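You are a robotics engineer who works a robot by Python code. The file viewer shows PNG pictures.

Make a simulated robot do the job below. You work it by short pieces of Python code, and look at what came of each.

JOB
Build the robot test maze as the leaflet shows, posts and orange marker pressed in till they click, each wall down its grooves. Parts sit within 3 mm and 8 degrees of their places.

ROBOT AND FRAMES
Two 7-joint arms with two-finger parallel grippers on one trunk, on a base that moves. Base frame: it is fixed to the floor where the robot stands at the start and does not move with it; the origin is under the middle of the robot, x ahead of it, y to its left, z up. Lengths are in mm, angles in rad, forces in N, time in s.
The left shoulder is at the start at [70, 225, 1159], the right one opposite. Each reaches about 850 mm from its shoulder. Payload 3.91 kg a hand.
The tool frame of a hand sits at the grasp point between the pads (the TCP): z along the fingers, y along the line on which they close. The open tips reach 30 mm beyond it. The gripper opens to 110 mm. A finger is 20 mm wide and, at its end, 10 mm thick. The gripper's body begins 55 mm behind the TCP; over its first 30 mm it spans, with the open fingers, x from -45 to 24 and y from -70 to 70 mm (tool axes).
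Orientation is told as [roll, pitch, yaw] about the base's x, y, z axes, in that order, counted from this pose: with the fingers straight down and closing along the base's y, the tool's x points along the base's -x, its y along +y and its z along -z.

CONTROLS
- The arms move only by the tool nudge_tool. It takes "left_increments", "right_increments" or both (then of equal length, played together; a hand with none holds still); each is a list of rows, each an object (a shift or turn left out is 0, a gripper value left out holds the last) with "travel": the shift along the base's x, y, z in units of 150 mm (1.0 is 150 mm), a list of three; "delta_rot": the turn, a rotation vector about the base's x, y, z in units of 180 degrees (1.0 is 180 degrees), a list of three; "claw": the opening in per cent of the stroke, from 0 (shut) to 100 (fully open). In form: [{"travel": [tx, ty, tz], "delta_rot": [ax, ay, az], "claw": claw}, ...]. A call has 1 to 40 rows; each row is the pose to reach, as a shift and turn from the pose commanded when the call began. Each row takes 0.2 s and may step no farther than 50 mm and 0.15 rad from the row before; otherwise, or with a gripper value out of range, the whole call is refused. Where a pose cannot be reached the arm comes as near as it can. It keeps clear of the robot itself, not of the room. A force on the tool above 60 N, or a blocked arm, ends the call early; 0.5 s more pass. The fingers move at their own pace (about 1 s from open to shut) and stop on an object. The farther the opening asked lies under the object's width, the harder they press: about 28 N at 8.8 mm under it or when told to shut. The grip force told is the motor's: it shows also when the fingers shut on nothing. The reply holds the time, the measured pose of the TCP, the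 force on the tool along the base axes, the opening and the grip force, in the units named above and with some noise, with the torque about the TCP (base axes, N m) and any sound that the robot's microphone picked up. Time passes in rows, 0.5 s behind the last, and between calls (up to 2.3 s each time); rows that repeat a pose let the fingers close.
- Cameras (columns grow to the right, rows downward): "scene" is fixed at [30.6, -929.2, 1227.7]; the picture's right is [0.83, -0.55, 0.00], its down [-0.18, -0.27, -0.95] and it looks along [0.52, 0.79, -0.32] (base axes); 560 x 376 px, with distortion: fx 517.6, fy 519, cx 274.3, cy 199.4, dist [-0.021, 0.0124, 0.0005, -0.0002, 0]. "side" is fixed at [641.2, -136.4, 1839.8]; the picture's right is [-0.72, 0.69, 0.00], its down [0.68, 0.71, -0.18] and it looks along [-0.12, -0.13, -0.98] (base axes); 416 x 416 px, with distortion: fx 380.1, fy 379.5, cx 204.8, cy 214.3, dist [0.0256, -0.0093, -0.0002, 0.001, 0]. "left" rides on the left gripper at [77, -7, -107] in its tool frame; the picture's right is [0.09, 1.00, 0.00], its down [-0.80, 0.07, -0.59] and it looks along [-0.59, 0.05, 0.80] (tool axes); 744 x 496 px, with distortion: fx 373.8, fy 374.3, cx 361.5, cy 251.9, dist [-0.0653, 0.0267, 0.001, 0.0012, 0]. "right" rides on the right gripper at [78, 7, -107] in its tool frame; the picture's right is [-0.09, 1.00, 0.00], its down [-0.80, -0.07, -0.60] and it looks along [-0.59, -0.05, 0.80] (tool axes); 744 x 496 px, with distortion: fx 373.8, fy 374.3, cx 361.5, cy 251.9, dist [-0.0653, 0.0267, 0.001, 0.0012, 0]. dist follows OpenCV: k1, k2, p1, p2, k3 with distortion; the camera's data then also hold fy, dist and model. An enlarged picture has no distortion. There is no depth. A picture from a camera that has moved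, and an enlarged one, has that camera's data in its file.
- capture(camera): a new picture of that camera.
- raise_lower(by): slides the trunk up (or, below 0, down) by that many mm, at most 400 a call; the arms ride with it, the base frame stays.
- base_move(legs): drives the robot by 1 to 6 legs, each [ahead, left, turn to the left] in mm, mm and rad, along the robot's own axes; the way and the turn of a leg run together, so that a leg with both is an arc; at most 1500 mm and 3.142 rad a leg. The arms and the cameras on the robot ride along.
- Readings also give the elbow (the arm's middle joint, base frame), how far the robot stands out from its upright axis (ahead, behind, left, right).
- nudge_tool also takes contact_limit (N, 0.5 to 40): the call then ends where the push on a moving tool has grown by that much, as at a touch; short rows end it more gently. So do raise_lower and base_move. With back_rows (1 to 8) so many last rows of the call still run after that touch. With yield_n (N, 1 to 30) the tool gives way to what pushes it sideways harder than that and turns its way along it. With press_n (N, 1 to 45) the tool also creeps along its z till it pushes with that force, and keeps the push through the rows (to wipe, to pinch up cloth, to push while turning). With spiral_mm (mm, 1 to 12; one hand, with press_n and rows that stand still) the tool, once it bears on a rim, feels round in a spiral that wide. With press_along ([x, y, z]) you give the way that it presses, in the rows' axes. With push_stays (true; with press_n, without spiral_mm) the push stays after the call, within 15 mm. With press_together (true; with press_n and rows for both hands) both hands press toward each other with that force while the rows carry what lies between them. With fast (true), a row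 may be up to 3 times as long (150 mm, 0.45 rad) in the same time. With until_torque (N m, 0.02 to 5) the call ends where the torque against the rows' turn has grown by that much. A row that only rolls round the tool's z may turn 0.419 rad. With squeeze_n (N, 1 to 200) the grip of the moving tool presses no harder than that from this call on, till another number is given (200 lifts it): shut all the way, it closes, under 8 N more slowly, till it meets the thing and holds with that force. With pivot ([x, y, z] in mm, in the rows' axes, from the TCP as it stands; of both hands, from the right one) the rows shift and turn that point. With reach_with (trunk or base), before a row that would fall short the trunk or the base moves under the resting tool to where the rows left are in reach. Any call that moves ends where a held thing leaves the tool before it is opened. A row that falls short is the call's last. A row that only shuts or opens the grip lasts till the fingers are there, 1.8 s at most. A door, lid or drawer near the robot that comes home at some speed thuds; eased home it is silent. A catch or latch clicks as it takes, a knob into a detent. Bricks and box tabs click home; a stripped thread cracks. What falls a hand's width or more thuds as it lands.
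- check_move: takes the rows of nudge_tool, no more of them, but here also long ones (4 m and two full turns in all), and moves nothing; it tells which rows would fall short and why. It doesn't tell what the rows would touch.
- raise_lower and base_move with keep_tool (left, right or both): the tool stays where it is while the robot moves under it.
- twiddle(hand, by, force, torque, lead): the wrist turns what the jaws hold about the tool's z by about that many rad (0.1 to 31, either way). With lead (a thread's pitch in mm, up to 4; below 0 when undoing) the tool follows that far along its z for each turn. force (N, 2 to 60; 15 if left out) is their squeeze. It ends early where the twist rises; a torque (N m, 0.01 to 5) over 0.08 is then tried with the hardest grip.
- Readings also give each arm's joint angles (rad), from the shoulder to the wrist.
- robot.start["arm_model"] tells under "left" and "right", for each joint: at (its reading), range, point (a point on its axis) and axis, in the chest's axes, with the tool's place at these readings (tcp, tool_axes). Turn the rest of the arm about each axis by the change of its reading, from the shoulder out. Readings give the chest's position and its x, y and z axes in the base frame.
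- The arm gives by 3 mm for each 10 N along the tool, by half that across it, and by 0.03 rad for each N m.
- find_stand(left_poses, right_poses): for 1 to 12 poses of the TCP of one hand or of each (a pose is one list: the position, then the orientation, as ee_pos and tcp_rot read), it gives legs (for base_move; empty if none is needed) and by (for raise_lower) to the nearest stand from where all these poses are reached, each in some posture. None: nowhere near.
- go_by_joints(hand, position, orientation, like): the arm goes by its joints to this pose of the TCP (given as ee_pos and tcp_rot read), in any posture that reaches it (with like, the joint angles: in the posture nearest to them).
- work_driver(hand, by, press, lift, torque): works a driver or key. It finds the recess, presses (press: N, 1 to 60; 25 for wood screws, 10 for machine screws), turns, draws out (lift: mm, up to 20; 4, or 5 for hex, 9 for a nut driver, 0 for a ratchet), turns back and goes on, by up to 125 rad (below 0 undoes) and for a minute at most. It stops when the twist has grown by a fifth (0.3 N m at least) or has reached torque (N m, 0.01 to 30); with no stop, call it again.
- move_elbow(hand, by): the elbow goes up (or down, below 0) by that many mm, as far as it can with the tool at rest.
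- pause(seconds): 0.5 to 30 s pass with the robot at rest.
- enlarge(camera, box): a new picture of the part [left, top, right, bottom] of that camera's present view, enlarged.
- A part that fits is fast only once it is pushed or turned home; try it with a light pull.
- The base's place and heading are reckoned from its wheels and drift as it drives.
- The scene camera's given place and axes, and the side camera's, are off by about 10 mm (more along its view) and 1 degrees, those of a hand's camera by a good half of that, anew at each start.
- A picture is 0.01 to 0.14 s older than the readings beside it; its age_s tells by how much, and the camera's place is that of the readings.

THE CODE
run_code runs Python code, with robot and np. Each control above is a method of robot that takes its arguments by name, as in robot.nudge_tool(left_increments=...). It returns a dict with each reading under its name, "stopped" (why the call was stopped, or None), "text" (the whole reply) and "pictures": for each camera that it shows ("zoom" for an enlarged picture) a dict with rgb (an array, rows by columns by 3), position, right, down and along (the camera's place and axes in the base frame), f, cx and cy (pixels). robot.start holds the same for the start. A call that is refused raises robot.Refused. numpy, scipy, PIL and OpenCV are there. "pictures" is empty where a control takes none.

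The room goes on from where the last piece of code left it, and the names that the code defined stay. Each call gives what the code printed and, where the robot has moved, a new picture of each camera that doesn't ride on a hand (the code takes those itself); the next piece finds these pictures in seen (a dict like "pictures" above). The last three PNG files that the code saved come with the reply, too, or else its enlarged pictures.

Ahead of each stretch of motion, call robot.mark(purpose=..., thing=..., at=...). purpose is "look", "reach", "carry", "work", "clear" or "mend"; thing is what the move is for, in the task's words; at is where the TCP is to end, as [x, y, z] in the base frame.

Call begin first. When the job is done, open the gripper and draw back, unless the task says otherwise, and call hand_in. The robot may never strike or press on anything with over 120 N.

Request:
begin()

```text
The code runs in /workdir/runs/start0.
time_s: 0.0
left_ee_pos: [440.3, -59.2, 1168.6]
left_tcp_rot: [0.002, 0.003, 0.001]
left_wrist_force: [-0.2, -0.1, 0.2]
left_wrist_torque: [0.01, -0.01, 0.03]
left_opening: 109.9
left_gripper_force: 0.1
left_joint angles: [2.819, -0.134, -2.347, 1.51, -0.494, 1.276, -2.824]
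left_elbow: [179.0, 168.9, 1433.1]
right_ee_pos: [282.9, -414.0, 1153.8]
right_tcp_rot: [-0.001, 0.002, 0.001]
right_wrist_force: [0.7, -0.2, 0.4]
right_wrist_torque: [0.0, -0.01, 0.01]
right_opening: 110.1
right_gripper_force: 0.0
right_joint angles: [0.456, 2.538, -0.131, 2.108, -1.463, 0.967, 1.859]
right_elbow: [-20.0, -397.0, 1388.1]
trunk travel left (down, up): [-654.0, 286.0]
robot x, y, heading: [1.3, 0.7, 0.002]
stands out: [487.0, 265.0, 285.0, 484.0]
chest position: [2.5, -2.5, 1158.9]
chest axes: [[1.0, 0.0, -0.0024], [0.0, 1.0, 0.0019], [0.0024, -0.0019, 1.0]]
at 0 s; pictures: scene, side
```

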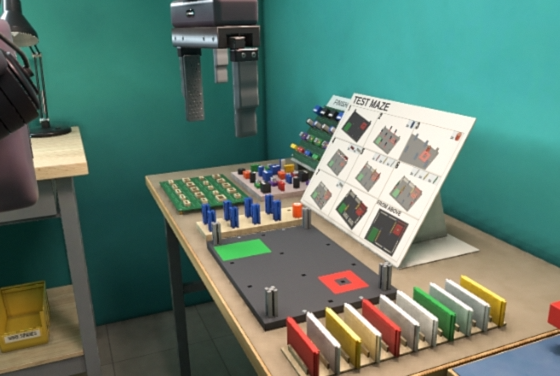

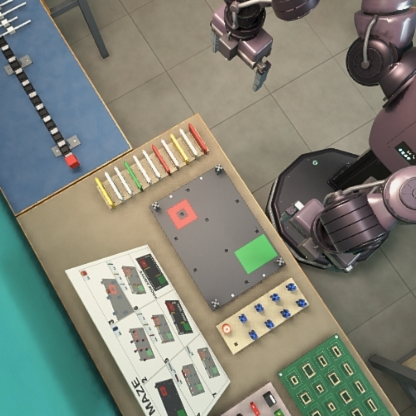

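```python
from PIL import Image
import cv2, json
print(robot.start.keys())
def save(p,name,scale=1):
    im=Image.fromarray(p['rgb'].astype(np.uint8))
    if scale!=1: im=im.resize((int(im.width*scale),int(im.height*scale)),Image.LANCZOS)
    im.save(name)
L=robot.capture(camera='left'); R=robot.capture(camera='right')
print(L.keys()); 
print({k:v for k,v in L['pictures']['left'].items() if k!='rgb'})
save(L['pictures']['left'],'l.png',1.5); save(R['pictures']['right'],'r.png',1.5)
z=robot.enlarge(camera='scene',box=[290,80,480,280])
print({k:v for k,v in z['pictures']['zoom'].items() if k!='rgb'}, z['pictures']['zoom']['rgb'].shape)
save(z['pictures']['zoom'],'z.png')
```

```text
dict_keys(['stopped', 'text', 'time_s', 'left_ee_pos', 'left_tcp_rot', 'left_wrist_force', 'left_wrist_torque', 'left_opening', 'left_gripper_force', 'left_joint angles', 'left_elbow', 'right_ee_pos', 'right_tcp_rot', 'right_wrist_force', 'right_wrist_torque', 'right_opening', 'right_gripper_force', 'right_joint angles', 'right_elbow', 'trunk travel left (down, up)', 'robot x, y, heading', 'stands out', 'chest position', 'chest axes', 'pictures', 'arm_model'])
dict_keys(['stopped', 'text', 'taken', 'pictures'])
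{'position': array([ 363.8,  -66.1, 1275.1]), 'right': array([-8.89e-02,  9.96e-01, -7.00e-04]), 'down': array([0.8018, 0.072 , 0.5932]), 'along': array([ 0.5909,  0.0522, -0.8051]), 'f': 373.8, 'cx': 361.5, 'cy': 251.9, 'fy': 374.3, 'dist': array([-0.0653,  0.0267,  0.001 ,  0.0012,  0.    ]), 'model': 'radial', 'age_s': 0.054}
{'position': array([  30.6, -929.2, 1227.7]), 'right': array([ 0.8321, -0.5547,  0.    ]), 'down': array([-0.1796, -0.2694, -0.9461]), 'along': array([ 0.5248,  0.7872, -0.3238]), 'f': 970.2, 'cx': 71.5, 'cy': 224.2, 'age_s': 0.044} (375, 560, 3)
at 0 s; pictures: l.png, r.png, z.png
```

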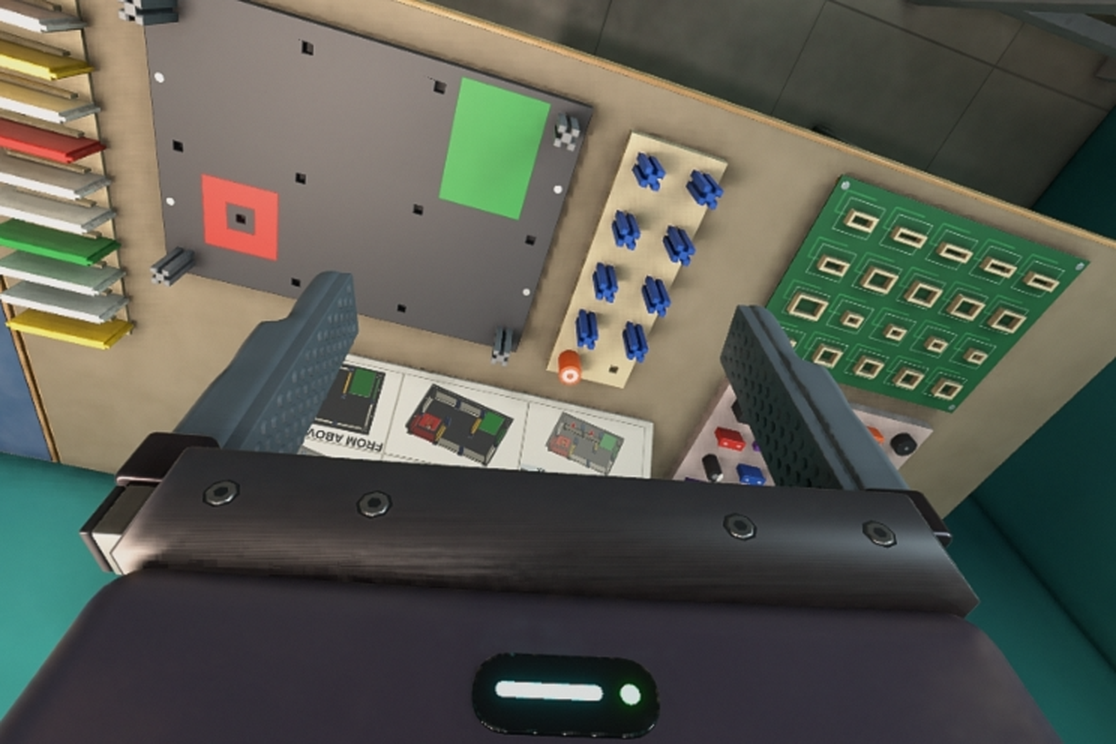

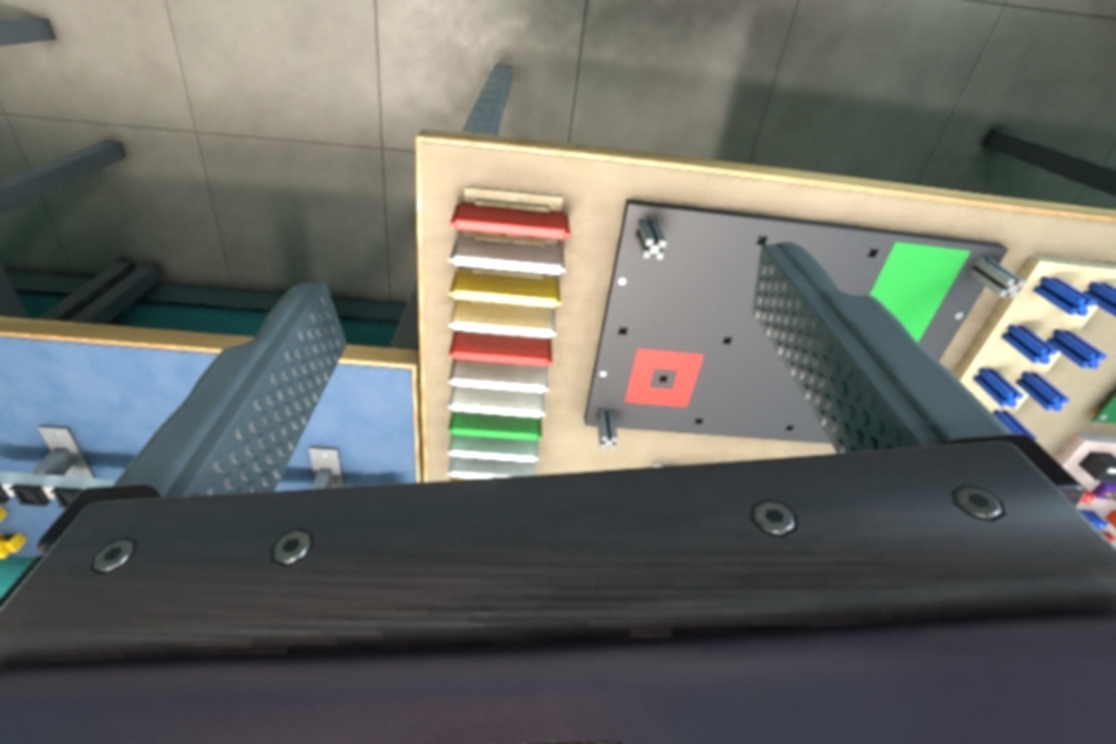

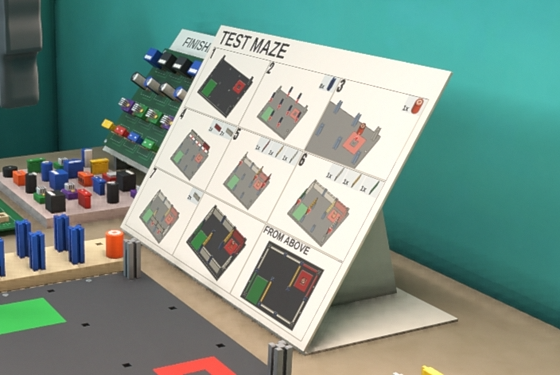

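```python
def zoom(cam,box,name=None,scale=1):
    z=robot.enlarge(camera=cam,box=box)['pictures']['zoom']
    if name: save(z,name,scale)
    return z
z1=zoom('scene',[335,95,428,157],'z1.png',2)
z2=zoom('scene',[380,110,473,172],'z2.png',2)
z3=zoom('scene',[320,135,413,197],'z3.png',2)
```

```text
at 0 s; pictures: z1.png, z2.png, z3.png
```

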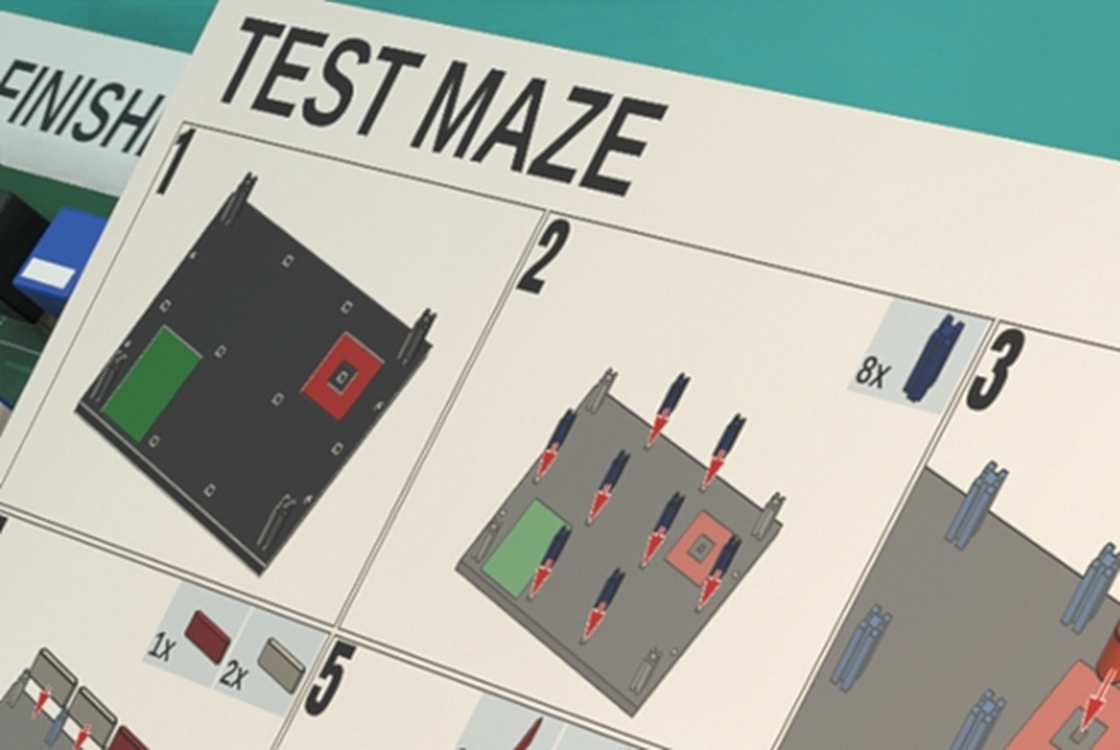

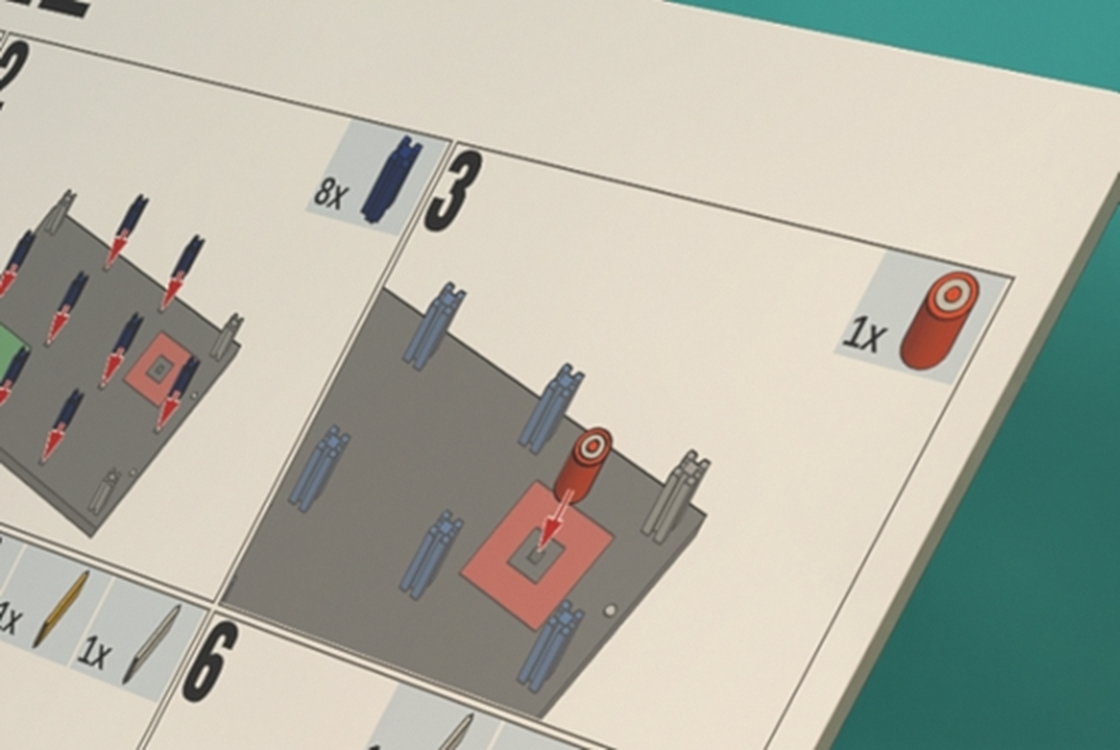

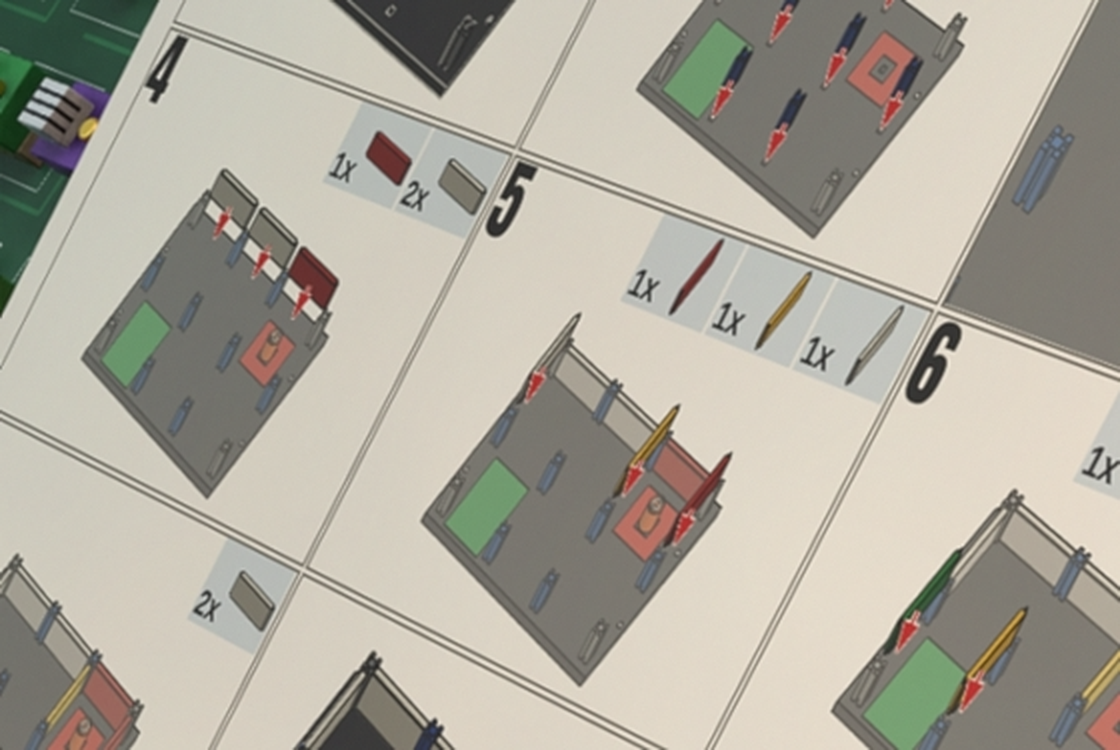

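```python
z4=zoom('scene',[355,150,448,212],'z1.png',2)
z5=zoom('scene',[300,175,393,237],'z2.png',2)
z6=zoom('scene',[340,200,433,262],'z3.png',2)
```

```text
at 0 s; pictures: z1.png, z2.png, z3.png
```

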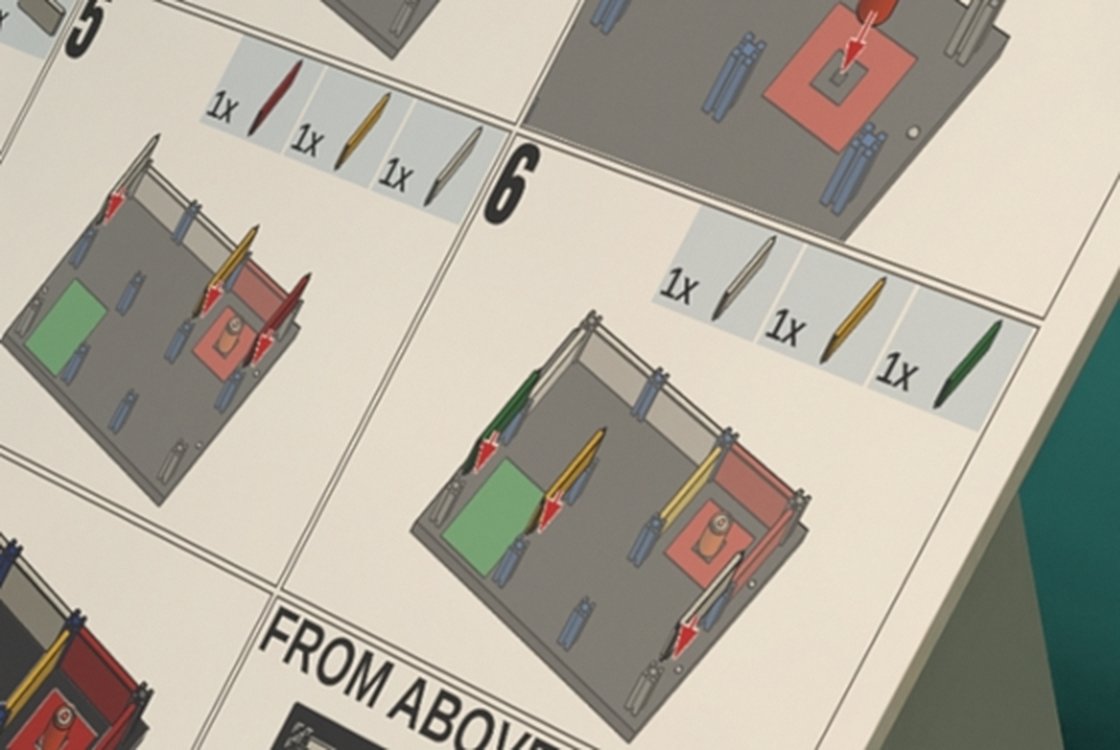

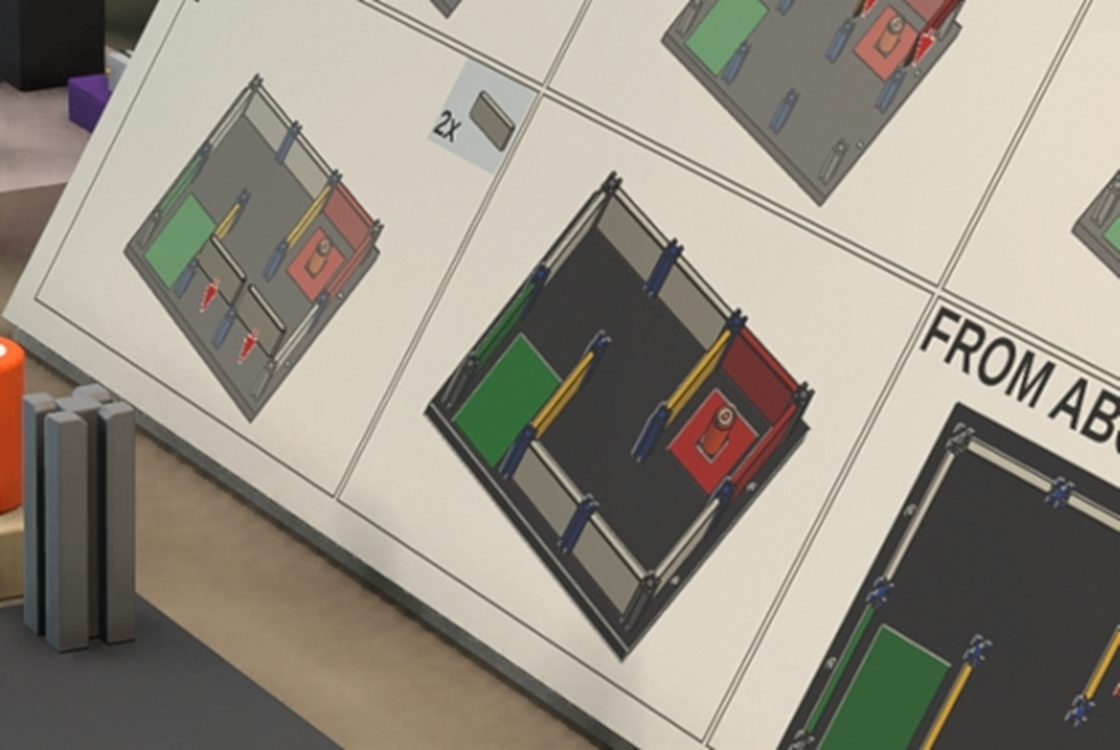

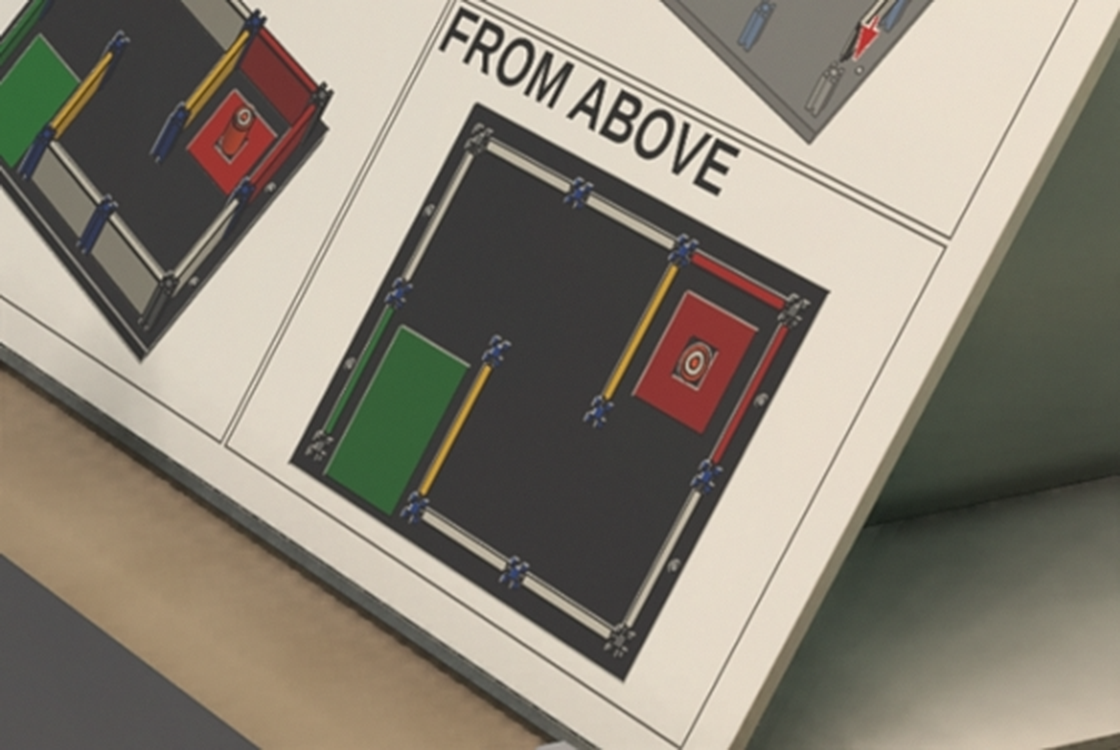

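```python
z=zoom('scene',[195,180,315,260],'z1.png',2)
z=zoom('scene',[270,270,400,376],'z2.png',2)
z=zoom('scene',[380,260,520,360],'z3.png',2)
```

```text
at 0 s; pictures: z1.png, z2.png, z3.png
```

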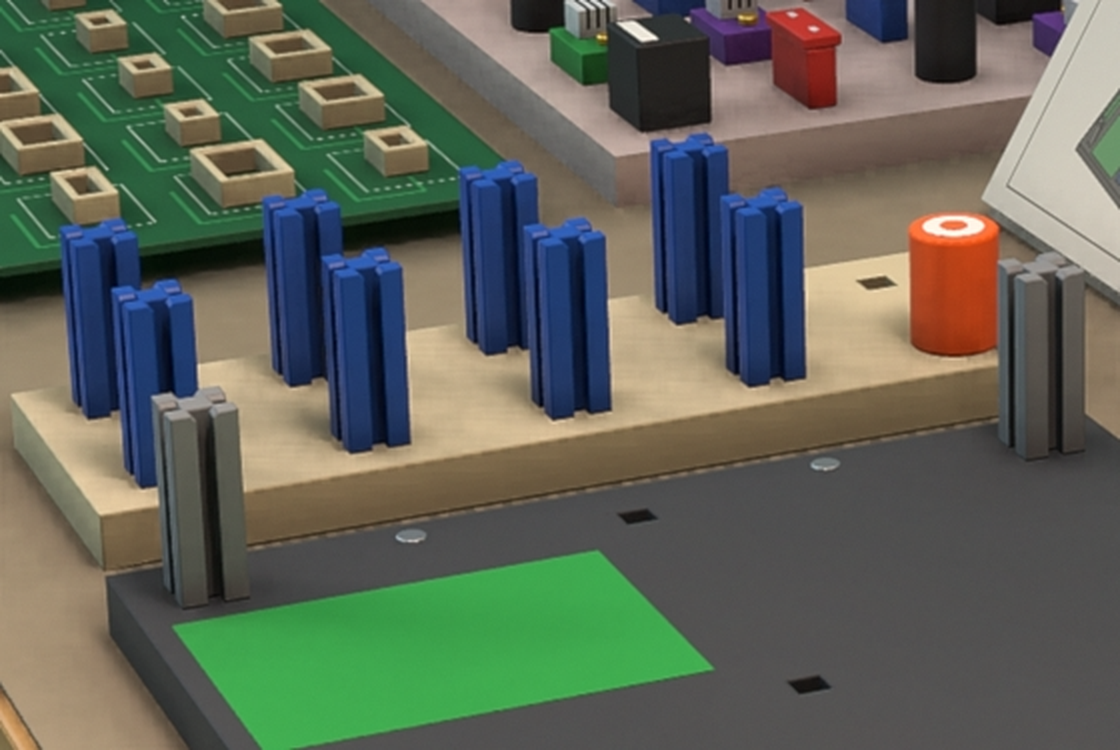

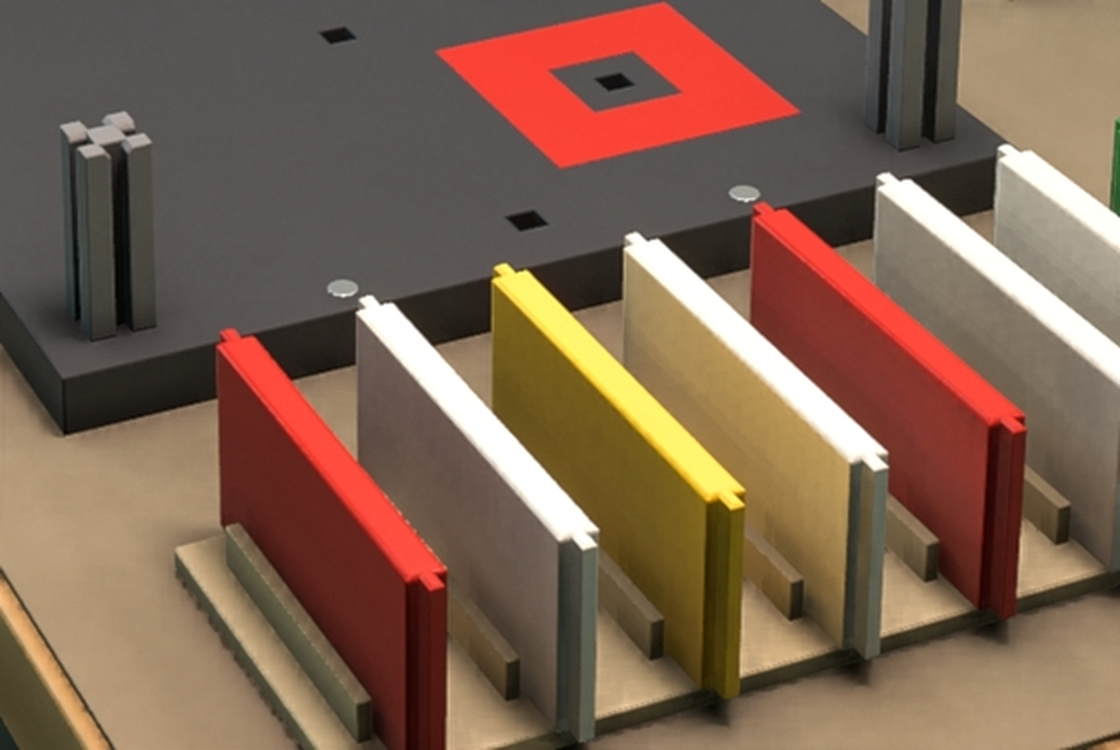

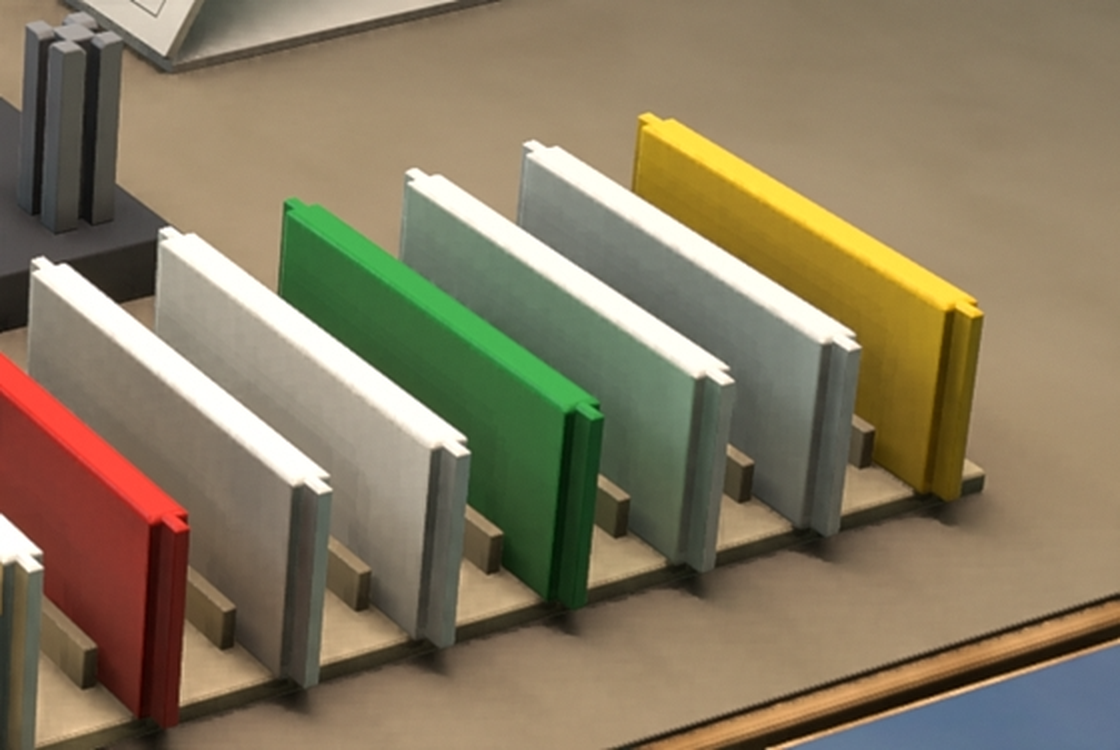

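```python
z=zoom('side',[205,262,315,372],'z1.png',2.5)
z=zoom('side',[140,155,300,315],'z2.png',2.5)
z=zoom('side',[88,105,218,235],'z3.png',2.5)
print(z['rgb'].shape)
```

```text
(416, 416, 3)
at 0 s; pictures: z1.png, z2.png, z3.png
```

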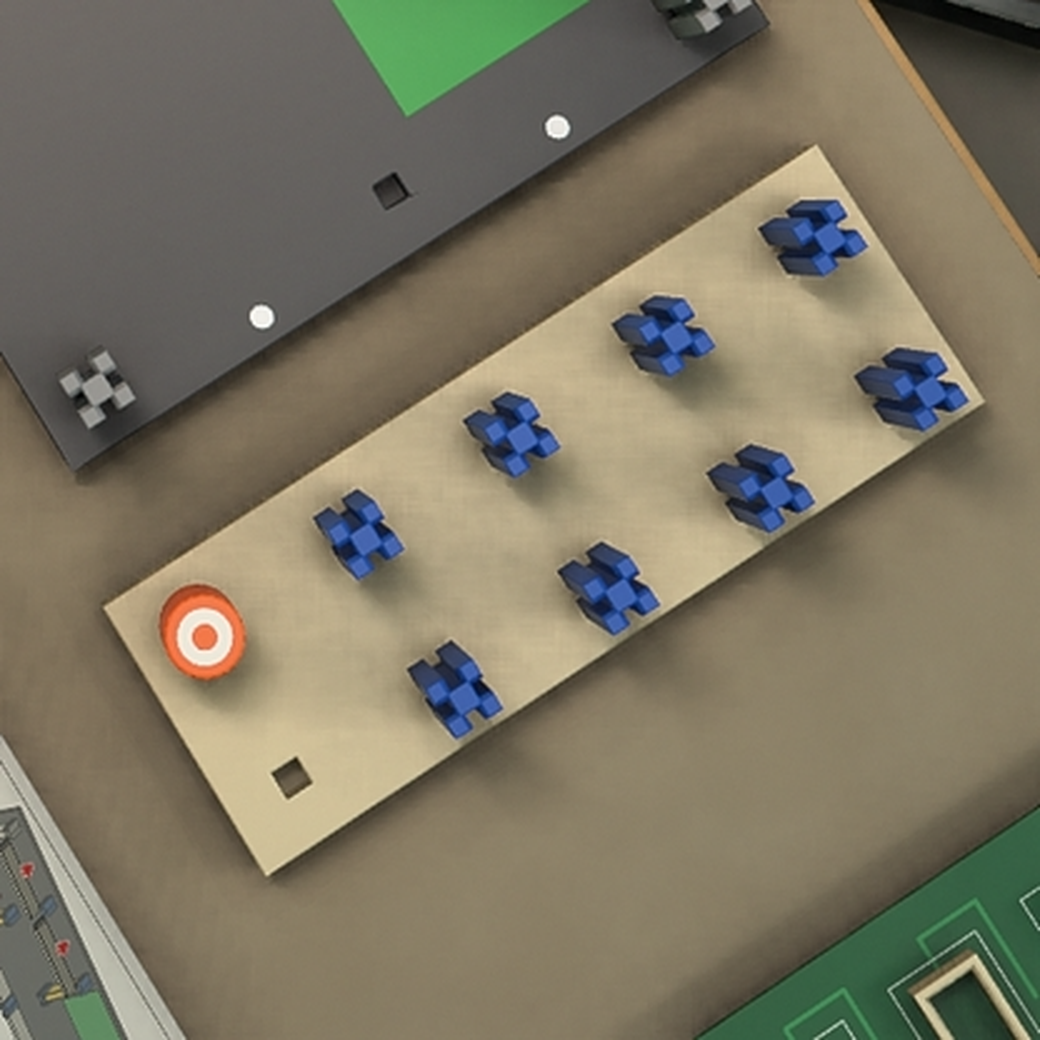

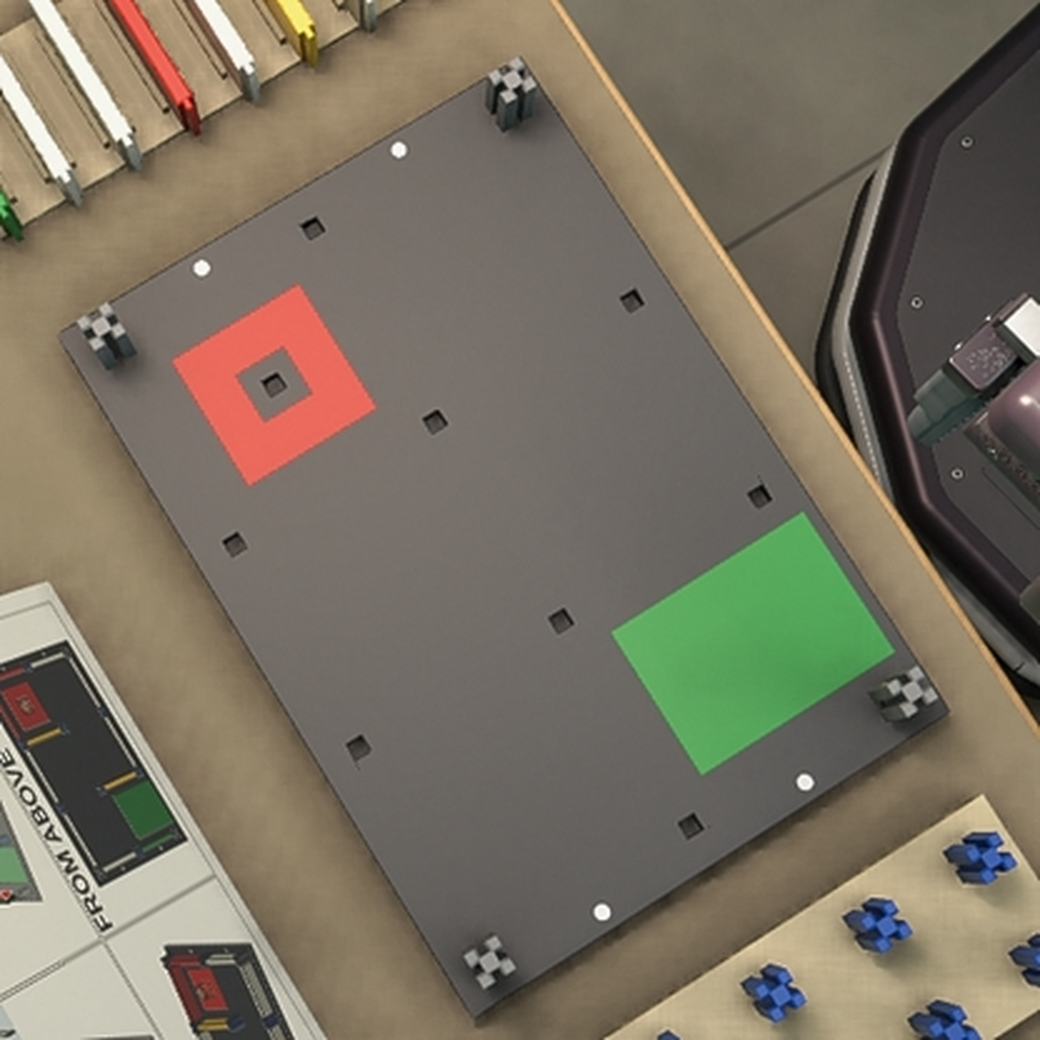

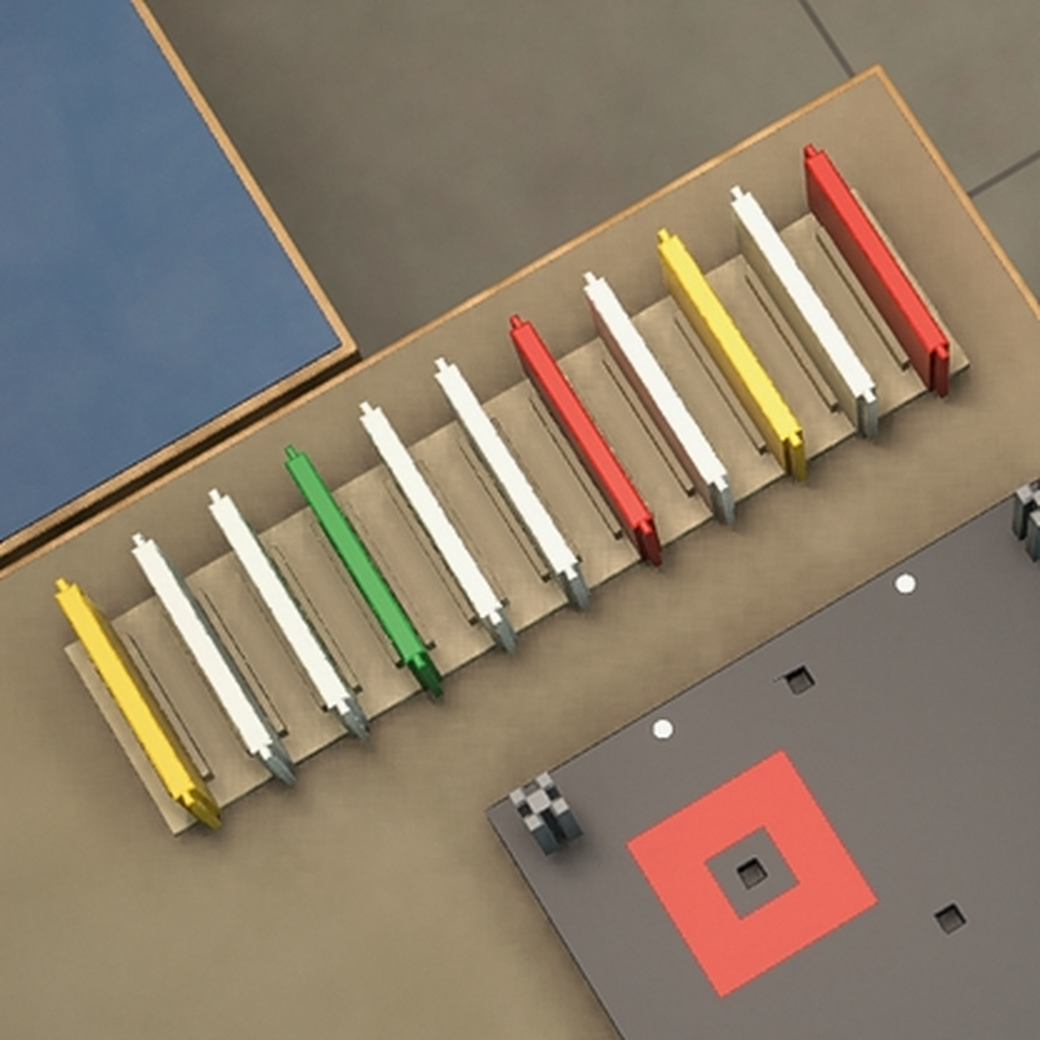

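```python
z=zoom('left',[330,80,510,200],'z1.png',1.5)
z=zoom('left',[310,170,460,270],'z2.png',1.5)
z=zoom('left',[0,100,210,240],'z3.png',1.5)
print(z['rgb'].shape)
```

```text
(500, 744, 3)
at 0 s; pictures: z1.png, z2.png, z3.png
```

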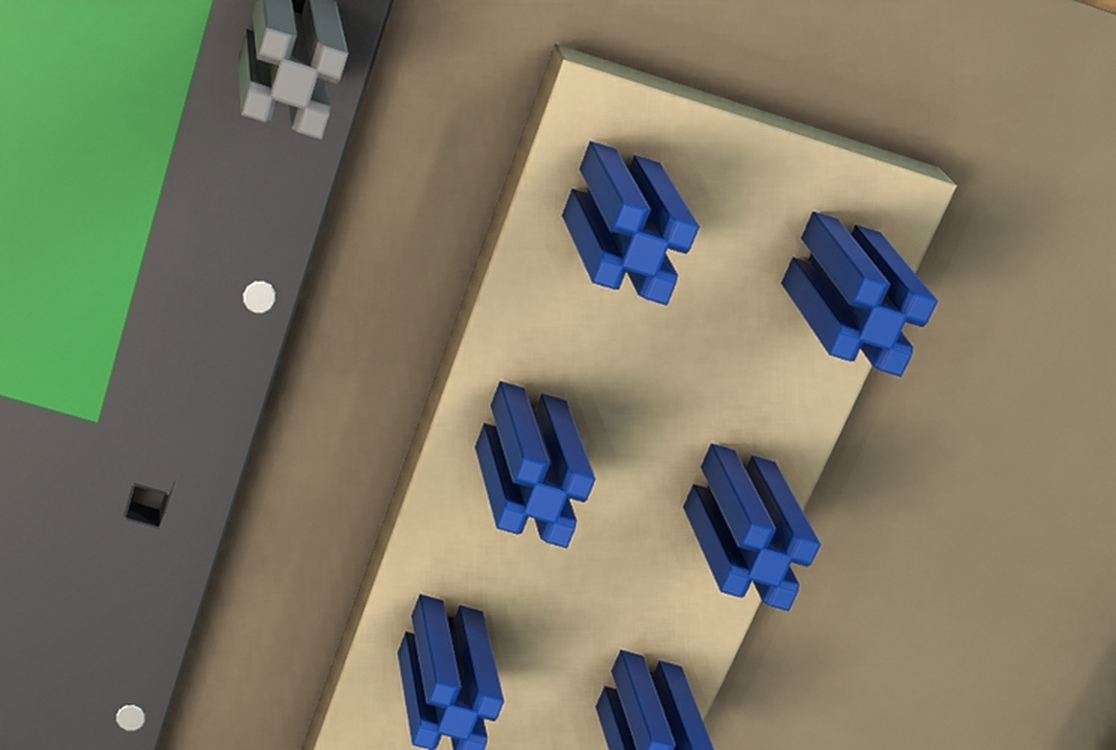

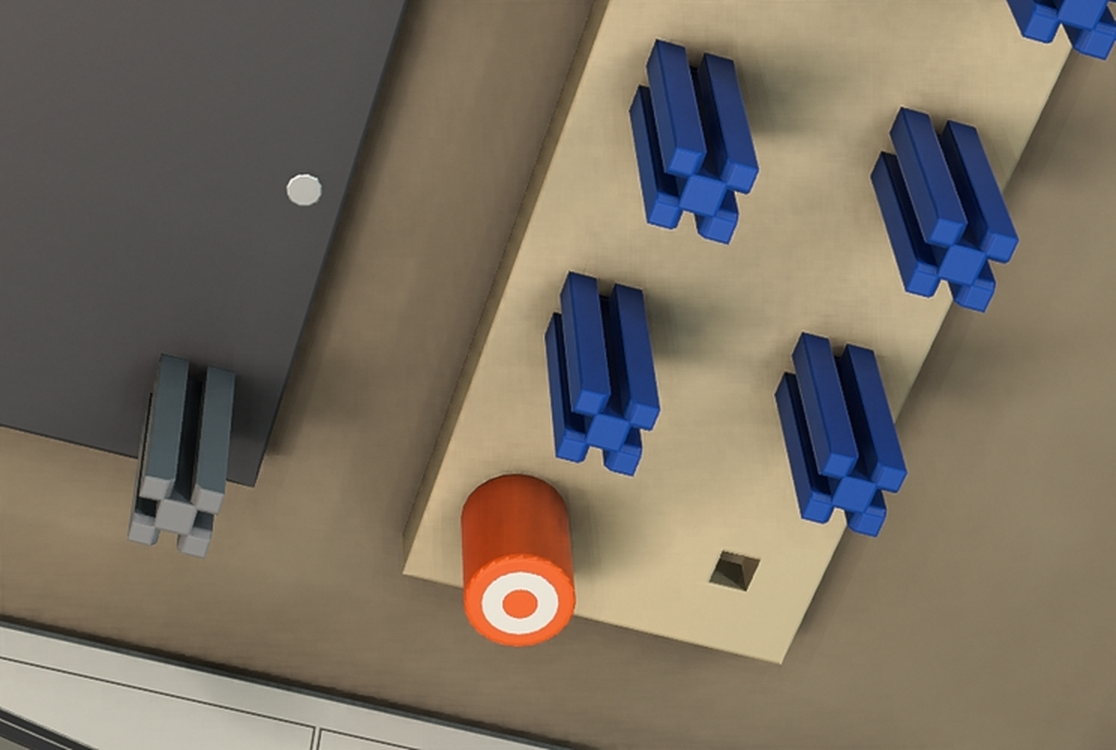

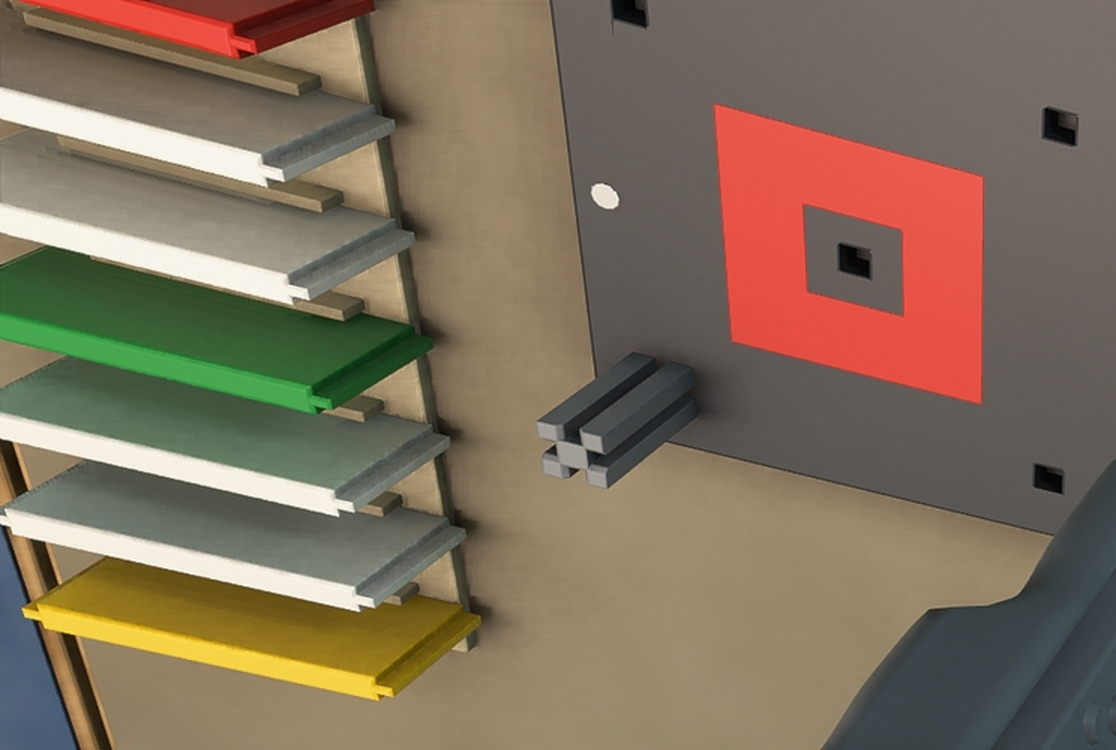

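```python
from scipy.spatial.transform import Rotation as Rot
from scipy.optimize import least_squares
np.set_printoptions(precision=2,suppress=True,linewidth=160)
R0=np.diag([-1.,1,-1])
def Rtool(rpy): return Rot.from_euler('xyz',rpy).as_matrix()@R0
def camR(p):
    M=np.stack([p['right'],p['down'],p['along']],1).astype(float)
    U,S,Vt=np.linalg.svd(M); return U@Vt
def Kof(p): return np.array([[p['f'],0,p['cx']],[0,p.get('fy',p['f']),p['cy']],[0,0,1.]])
def norm_xy(p,uv):
    uv=np.asarray(uv,float).reshape(-1,1,2)
    d=np.asarray(p.get('dist',np.zeros(5)),float)
    return cv2.undistortPointsIter(uv,Kof(p),d,None,None,(cv2.TERM_CRITERIA_COUNT|cv2.TERM_CRITERIA_EPS,50,1e-10)).reshape(-1,2)
def ray(p,uv):
    n=norm_xy(p,uv)[0]; d=camR(p)@np.array([n[0],n[1],1]); return np.array(p['position'],float),d/np.linalg.norm(d)
def tri(rays):
    A=np.zeros((3,3));b=np.zeros(3)
    for o,d in rays:
        M=np.eye(3)-np.outer(d,d);A+=M;b+=M@o
    x=np.linalg.solve(A,b)
    return x,[float(np.linalg.norm(np.cross(x-o,d)).round(2)) for o,d in rays]
def onz(p,uv,z):
    o,d=ray(p,uv); return o+d*(z-o[2])/d[2]
def proj(p,X):
    X=np.asarray(X,float).reshape(-1,3); Rc=camR(p); Y=(X-p['position'])@Rc
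    uv,_=cv2.projectPoints(Y,np.zeros(3),np.zeros(3),Kof(p),np.asarray(p.get('dist',np.zeros(5)),float))
    return uv.reshape(-1,2)
def sc(uv,s): return (np.array(uv,float)+0.5)/s-0.5
zs=zoom('side',[140,155,300,315])
L0=L['pictures']['left']; R0p=R['pictures']['right']
hs={(3,1):(313,228),(2,0):(631,300),(1,0):(759,495),(2,1):(434,421),(1,1):(561,620),(0,1):(690,825),(2,2):(234,544),(1,2):(358,747),'m':(273,384)}
hl={(2,0):(307,47),(1,0):(439,87),(3,1):(178,146),(2,1):(300,178),(1,1):(418,209),(0,1):(530,240),(2,2):(296,282),(1,2):(401,308),'m':(240,218)}
hr={(2,0):(762,240),(1,0):(873,253),(3,1):(623,331),(2,1):(727,341),'m':(663,379),(2,2):(699,421),(1,2):(789,428)}
for k in hs:
    rs=[ray(zs,sc(hs[k],2.5)),ray(L0,sc(hl[k],1.5))]
    if k in hr: rs.append(ray(R0p,sc(hr[k],1.5)))
    print(k,*tri(rs), tri(rs[1:]) if k in hr else '')
print(robot.start['arm_model'])
print(robot.start['left_ee_pos'],robot.start['left_tcp_rot'])
for i in range(4):
    a=robot.capture(camera='left')['pictures']['left']; print(a['position'],np.array(a['along'])*100,np.array(a['right'])*100)
```

```text
(3, 1) [ 497.71 -354.78  800.07] [0.3, 4.21, 3.95] (array([ 498.02, -355.  ,  799.64]), [4.08, 4.08])
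(2, 0) [ 417.59 -235.58  798.64] [2.9, 5.15, 7.8] (array([ 415.33, -234.92,  802.4 ]), [6.29, 6.29])
(1, 0) [ 437.22 -136.37  801.34] [4.54, 5.26, 9.62] (array([ 433.95, -135.91,  806.34]), [7.19, 7.19])
(2, 1) [ 517.2  -255.53  802.07] [2.06, 3.72, 5.61] (array([ 515.38, -254.58,  804.39]), [4.55, 4.55])
(1, 1) [ 539.06 -158.78  804.01] [0.29, 0.29] 
(0, 1) [559.64 -60.88 802.69] [0.76, 0.76] 
(2, 2) [ 615.39 -274.97  804.34] [2.33, 2.73, 4.36] (array([ 614.27, -273.65,  805.38]), [3.4, 3.4])
(1, 2) [ 634.68 -176.64  805.34] [3.61, 2.85, 6.07] (array([ 631.21, -175.35,  808.72]), [4.16, 4.16])
m [ 556.72 -315.17  802.44] [1.03, 3.13, 3.93] (array([ 556.02, -314.52,  803.24]), [3.5, 3.5])
{'left': {'at': [2.81818, -0.13456, -2.34747, 1.50901, -0.4941, 1.27566, -2.82377], 'range': [[-1.15192, 2.96706], [-0.40143, 2.56563], [-2.56563, 2.56563], [0.03491, 2.51327], [-1.46608, 1.46608], [-2.00713, 2.00713], [-3.00197, 3.00197]], 'point': [[67.2, 157.2, 0.1], [67.2, 227.2, -0.1], [95.3, 215.3, 84.6], [173.7, 173.4, 275.9], [365.2, -31.9, 223.3], [433.5, -54.4, 201.8], [433.7, -54.5, 146.8]], 'axis': [[0.0, -1.0, 0.0019], [-0.9489, 0.0006, 0.3155], [-0.3126, 0.1323, -0.9406], [0.7064, 0.6944, -0.1372], [-0.2728, 0.0883, -0.958], [0.3123, 0.95, -0.0013], [-0.0036, 0.0026, 1.0]], 'slides': [False, False, False, False, False, False, False], 'tcp': [434.2, -54.9, 11.8], 'tool_axes': [[-1.0, -0.0001, -0.0036], [-0.0001, 1.0, -0.0026], [0.0036, -0.0026, -1.0]]}, 'right': {'at': [0.45623, 2.53771, -0.13142, 2.10766, -1.46259, 0.96744, 1.85878], 'range': [[-1.15192, 2.96706], [-0.40143, 2.56563], [-2.56563, 2.56563], [0.03491, 2.51327], [-1.46608, 1.46608], [-2.00713, 2.00713], [-3.00197, 3.00197]], 'point': [[67.2, -152.8, 0.7], [67.2, -222.8, 0.8], [34.4, -273.7, 67.3], [-23.7, -394.8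, 230.0], [258.3, -349.3, 230.0], [276.1, -408.7, 187.7], [276.3, -408.8, 132.7]], 'axis': [[0.0, -1.0, 0.0019], [-0.8967, -0.0009, -0.4427], [-0.3644, -0.5664, 0.7392], [-0.1317, 0.8172, 0.5612], [0.1583, -0.5415, 0.8257], [0.9586, 0.2847, 0.0029], [0.004, -0.003, -1.0]], 'slides': [False, False, False, False, False, False, False], 'tcp': [276.9, -409.2, -2.3], 'tool_axes': [[-1.0, -0.0008, -0.004], [-0.0008, 1.0, -0.0031], [0.004, -0.003, -1.0]]}}
[440.3, -59.2, 1168.6] [0.002, 0.003, 0.001]
[ 363.8  -66.1 1275.1] [ 59.09   5.22 -80.51] [-8.89 99.6  -0.07]
[ 363.8  -66.1 1275.1] [ 59.09   5.22 -80.51] [-8.89 99.6  -0.07]
[ 363.8  -66.1 1275.1] [ 59.09   5.22 -80.51] [-8.89 99.6  -0.07]
[ 363.8  -66.1 1275.1] [ 59.09   5.22 -80.51] [-8.89 99.6  -0.07]
at 0 s; pictures: 020_zoom.png
```

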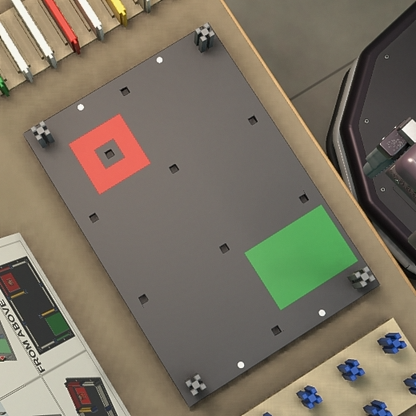

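```python
import time
SZ={'left':(744,496),'right':(744,496),'side':(416,416),'scene':(560,376)}
def cap(cam): return robot.capture(camera=cam)['pictures'][cam]
def zoom_uv(cam,uv,k=6):
    W,H=SZ[cam]; w,h=W/k,H/k
    l=min(max(uv[0]-w/2,0),W-w); t=min(max(uv[1]-h/2,0),H-h)
    return zoom(cam,[int(round(l)),int(round(t)),int(round(l+w)),int(round(t+h))])
t=time.time()
a=zoom_uv('left',(375,100)); save(a,'z1.png',1.5)
print(time.time()-t)
b=zoom_uv('right',(340,170)); save(b,'z2.png',1.5)
c=zoom_uv('scene',(285,310)); save(c,'z3.png',2)
print({k:v for k,v in a.items() if k!='rgb'})
```

```text
2.0398199558258057
{'position': array([ 363.8,  -66.1, 1275.1]), 'right': array([-0.09,  1.  , -0.  ]), 'down': array([0.8 , 0.07, 0.59]), 'along': array([ 0.59,  0.05, -0.81]), 'f': 2200.6, 'cx': 291.6, 'cy': 1156.5, 'age_s': 0.054}
at 0 s; pictures: z1.png, z2.png, z3.png
```

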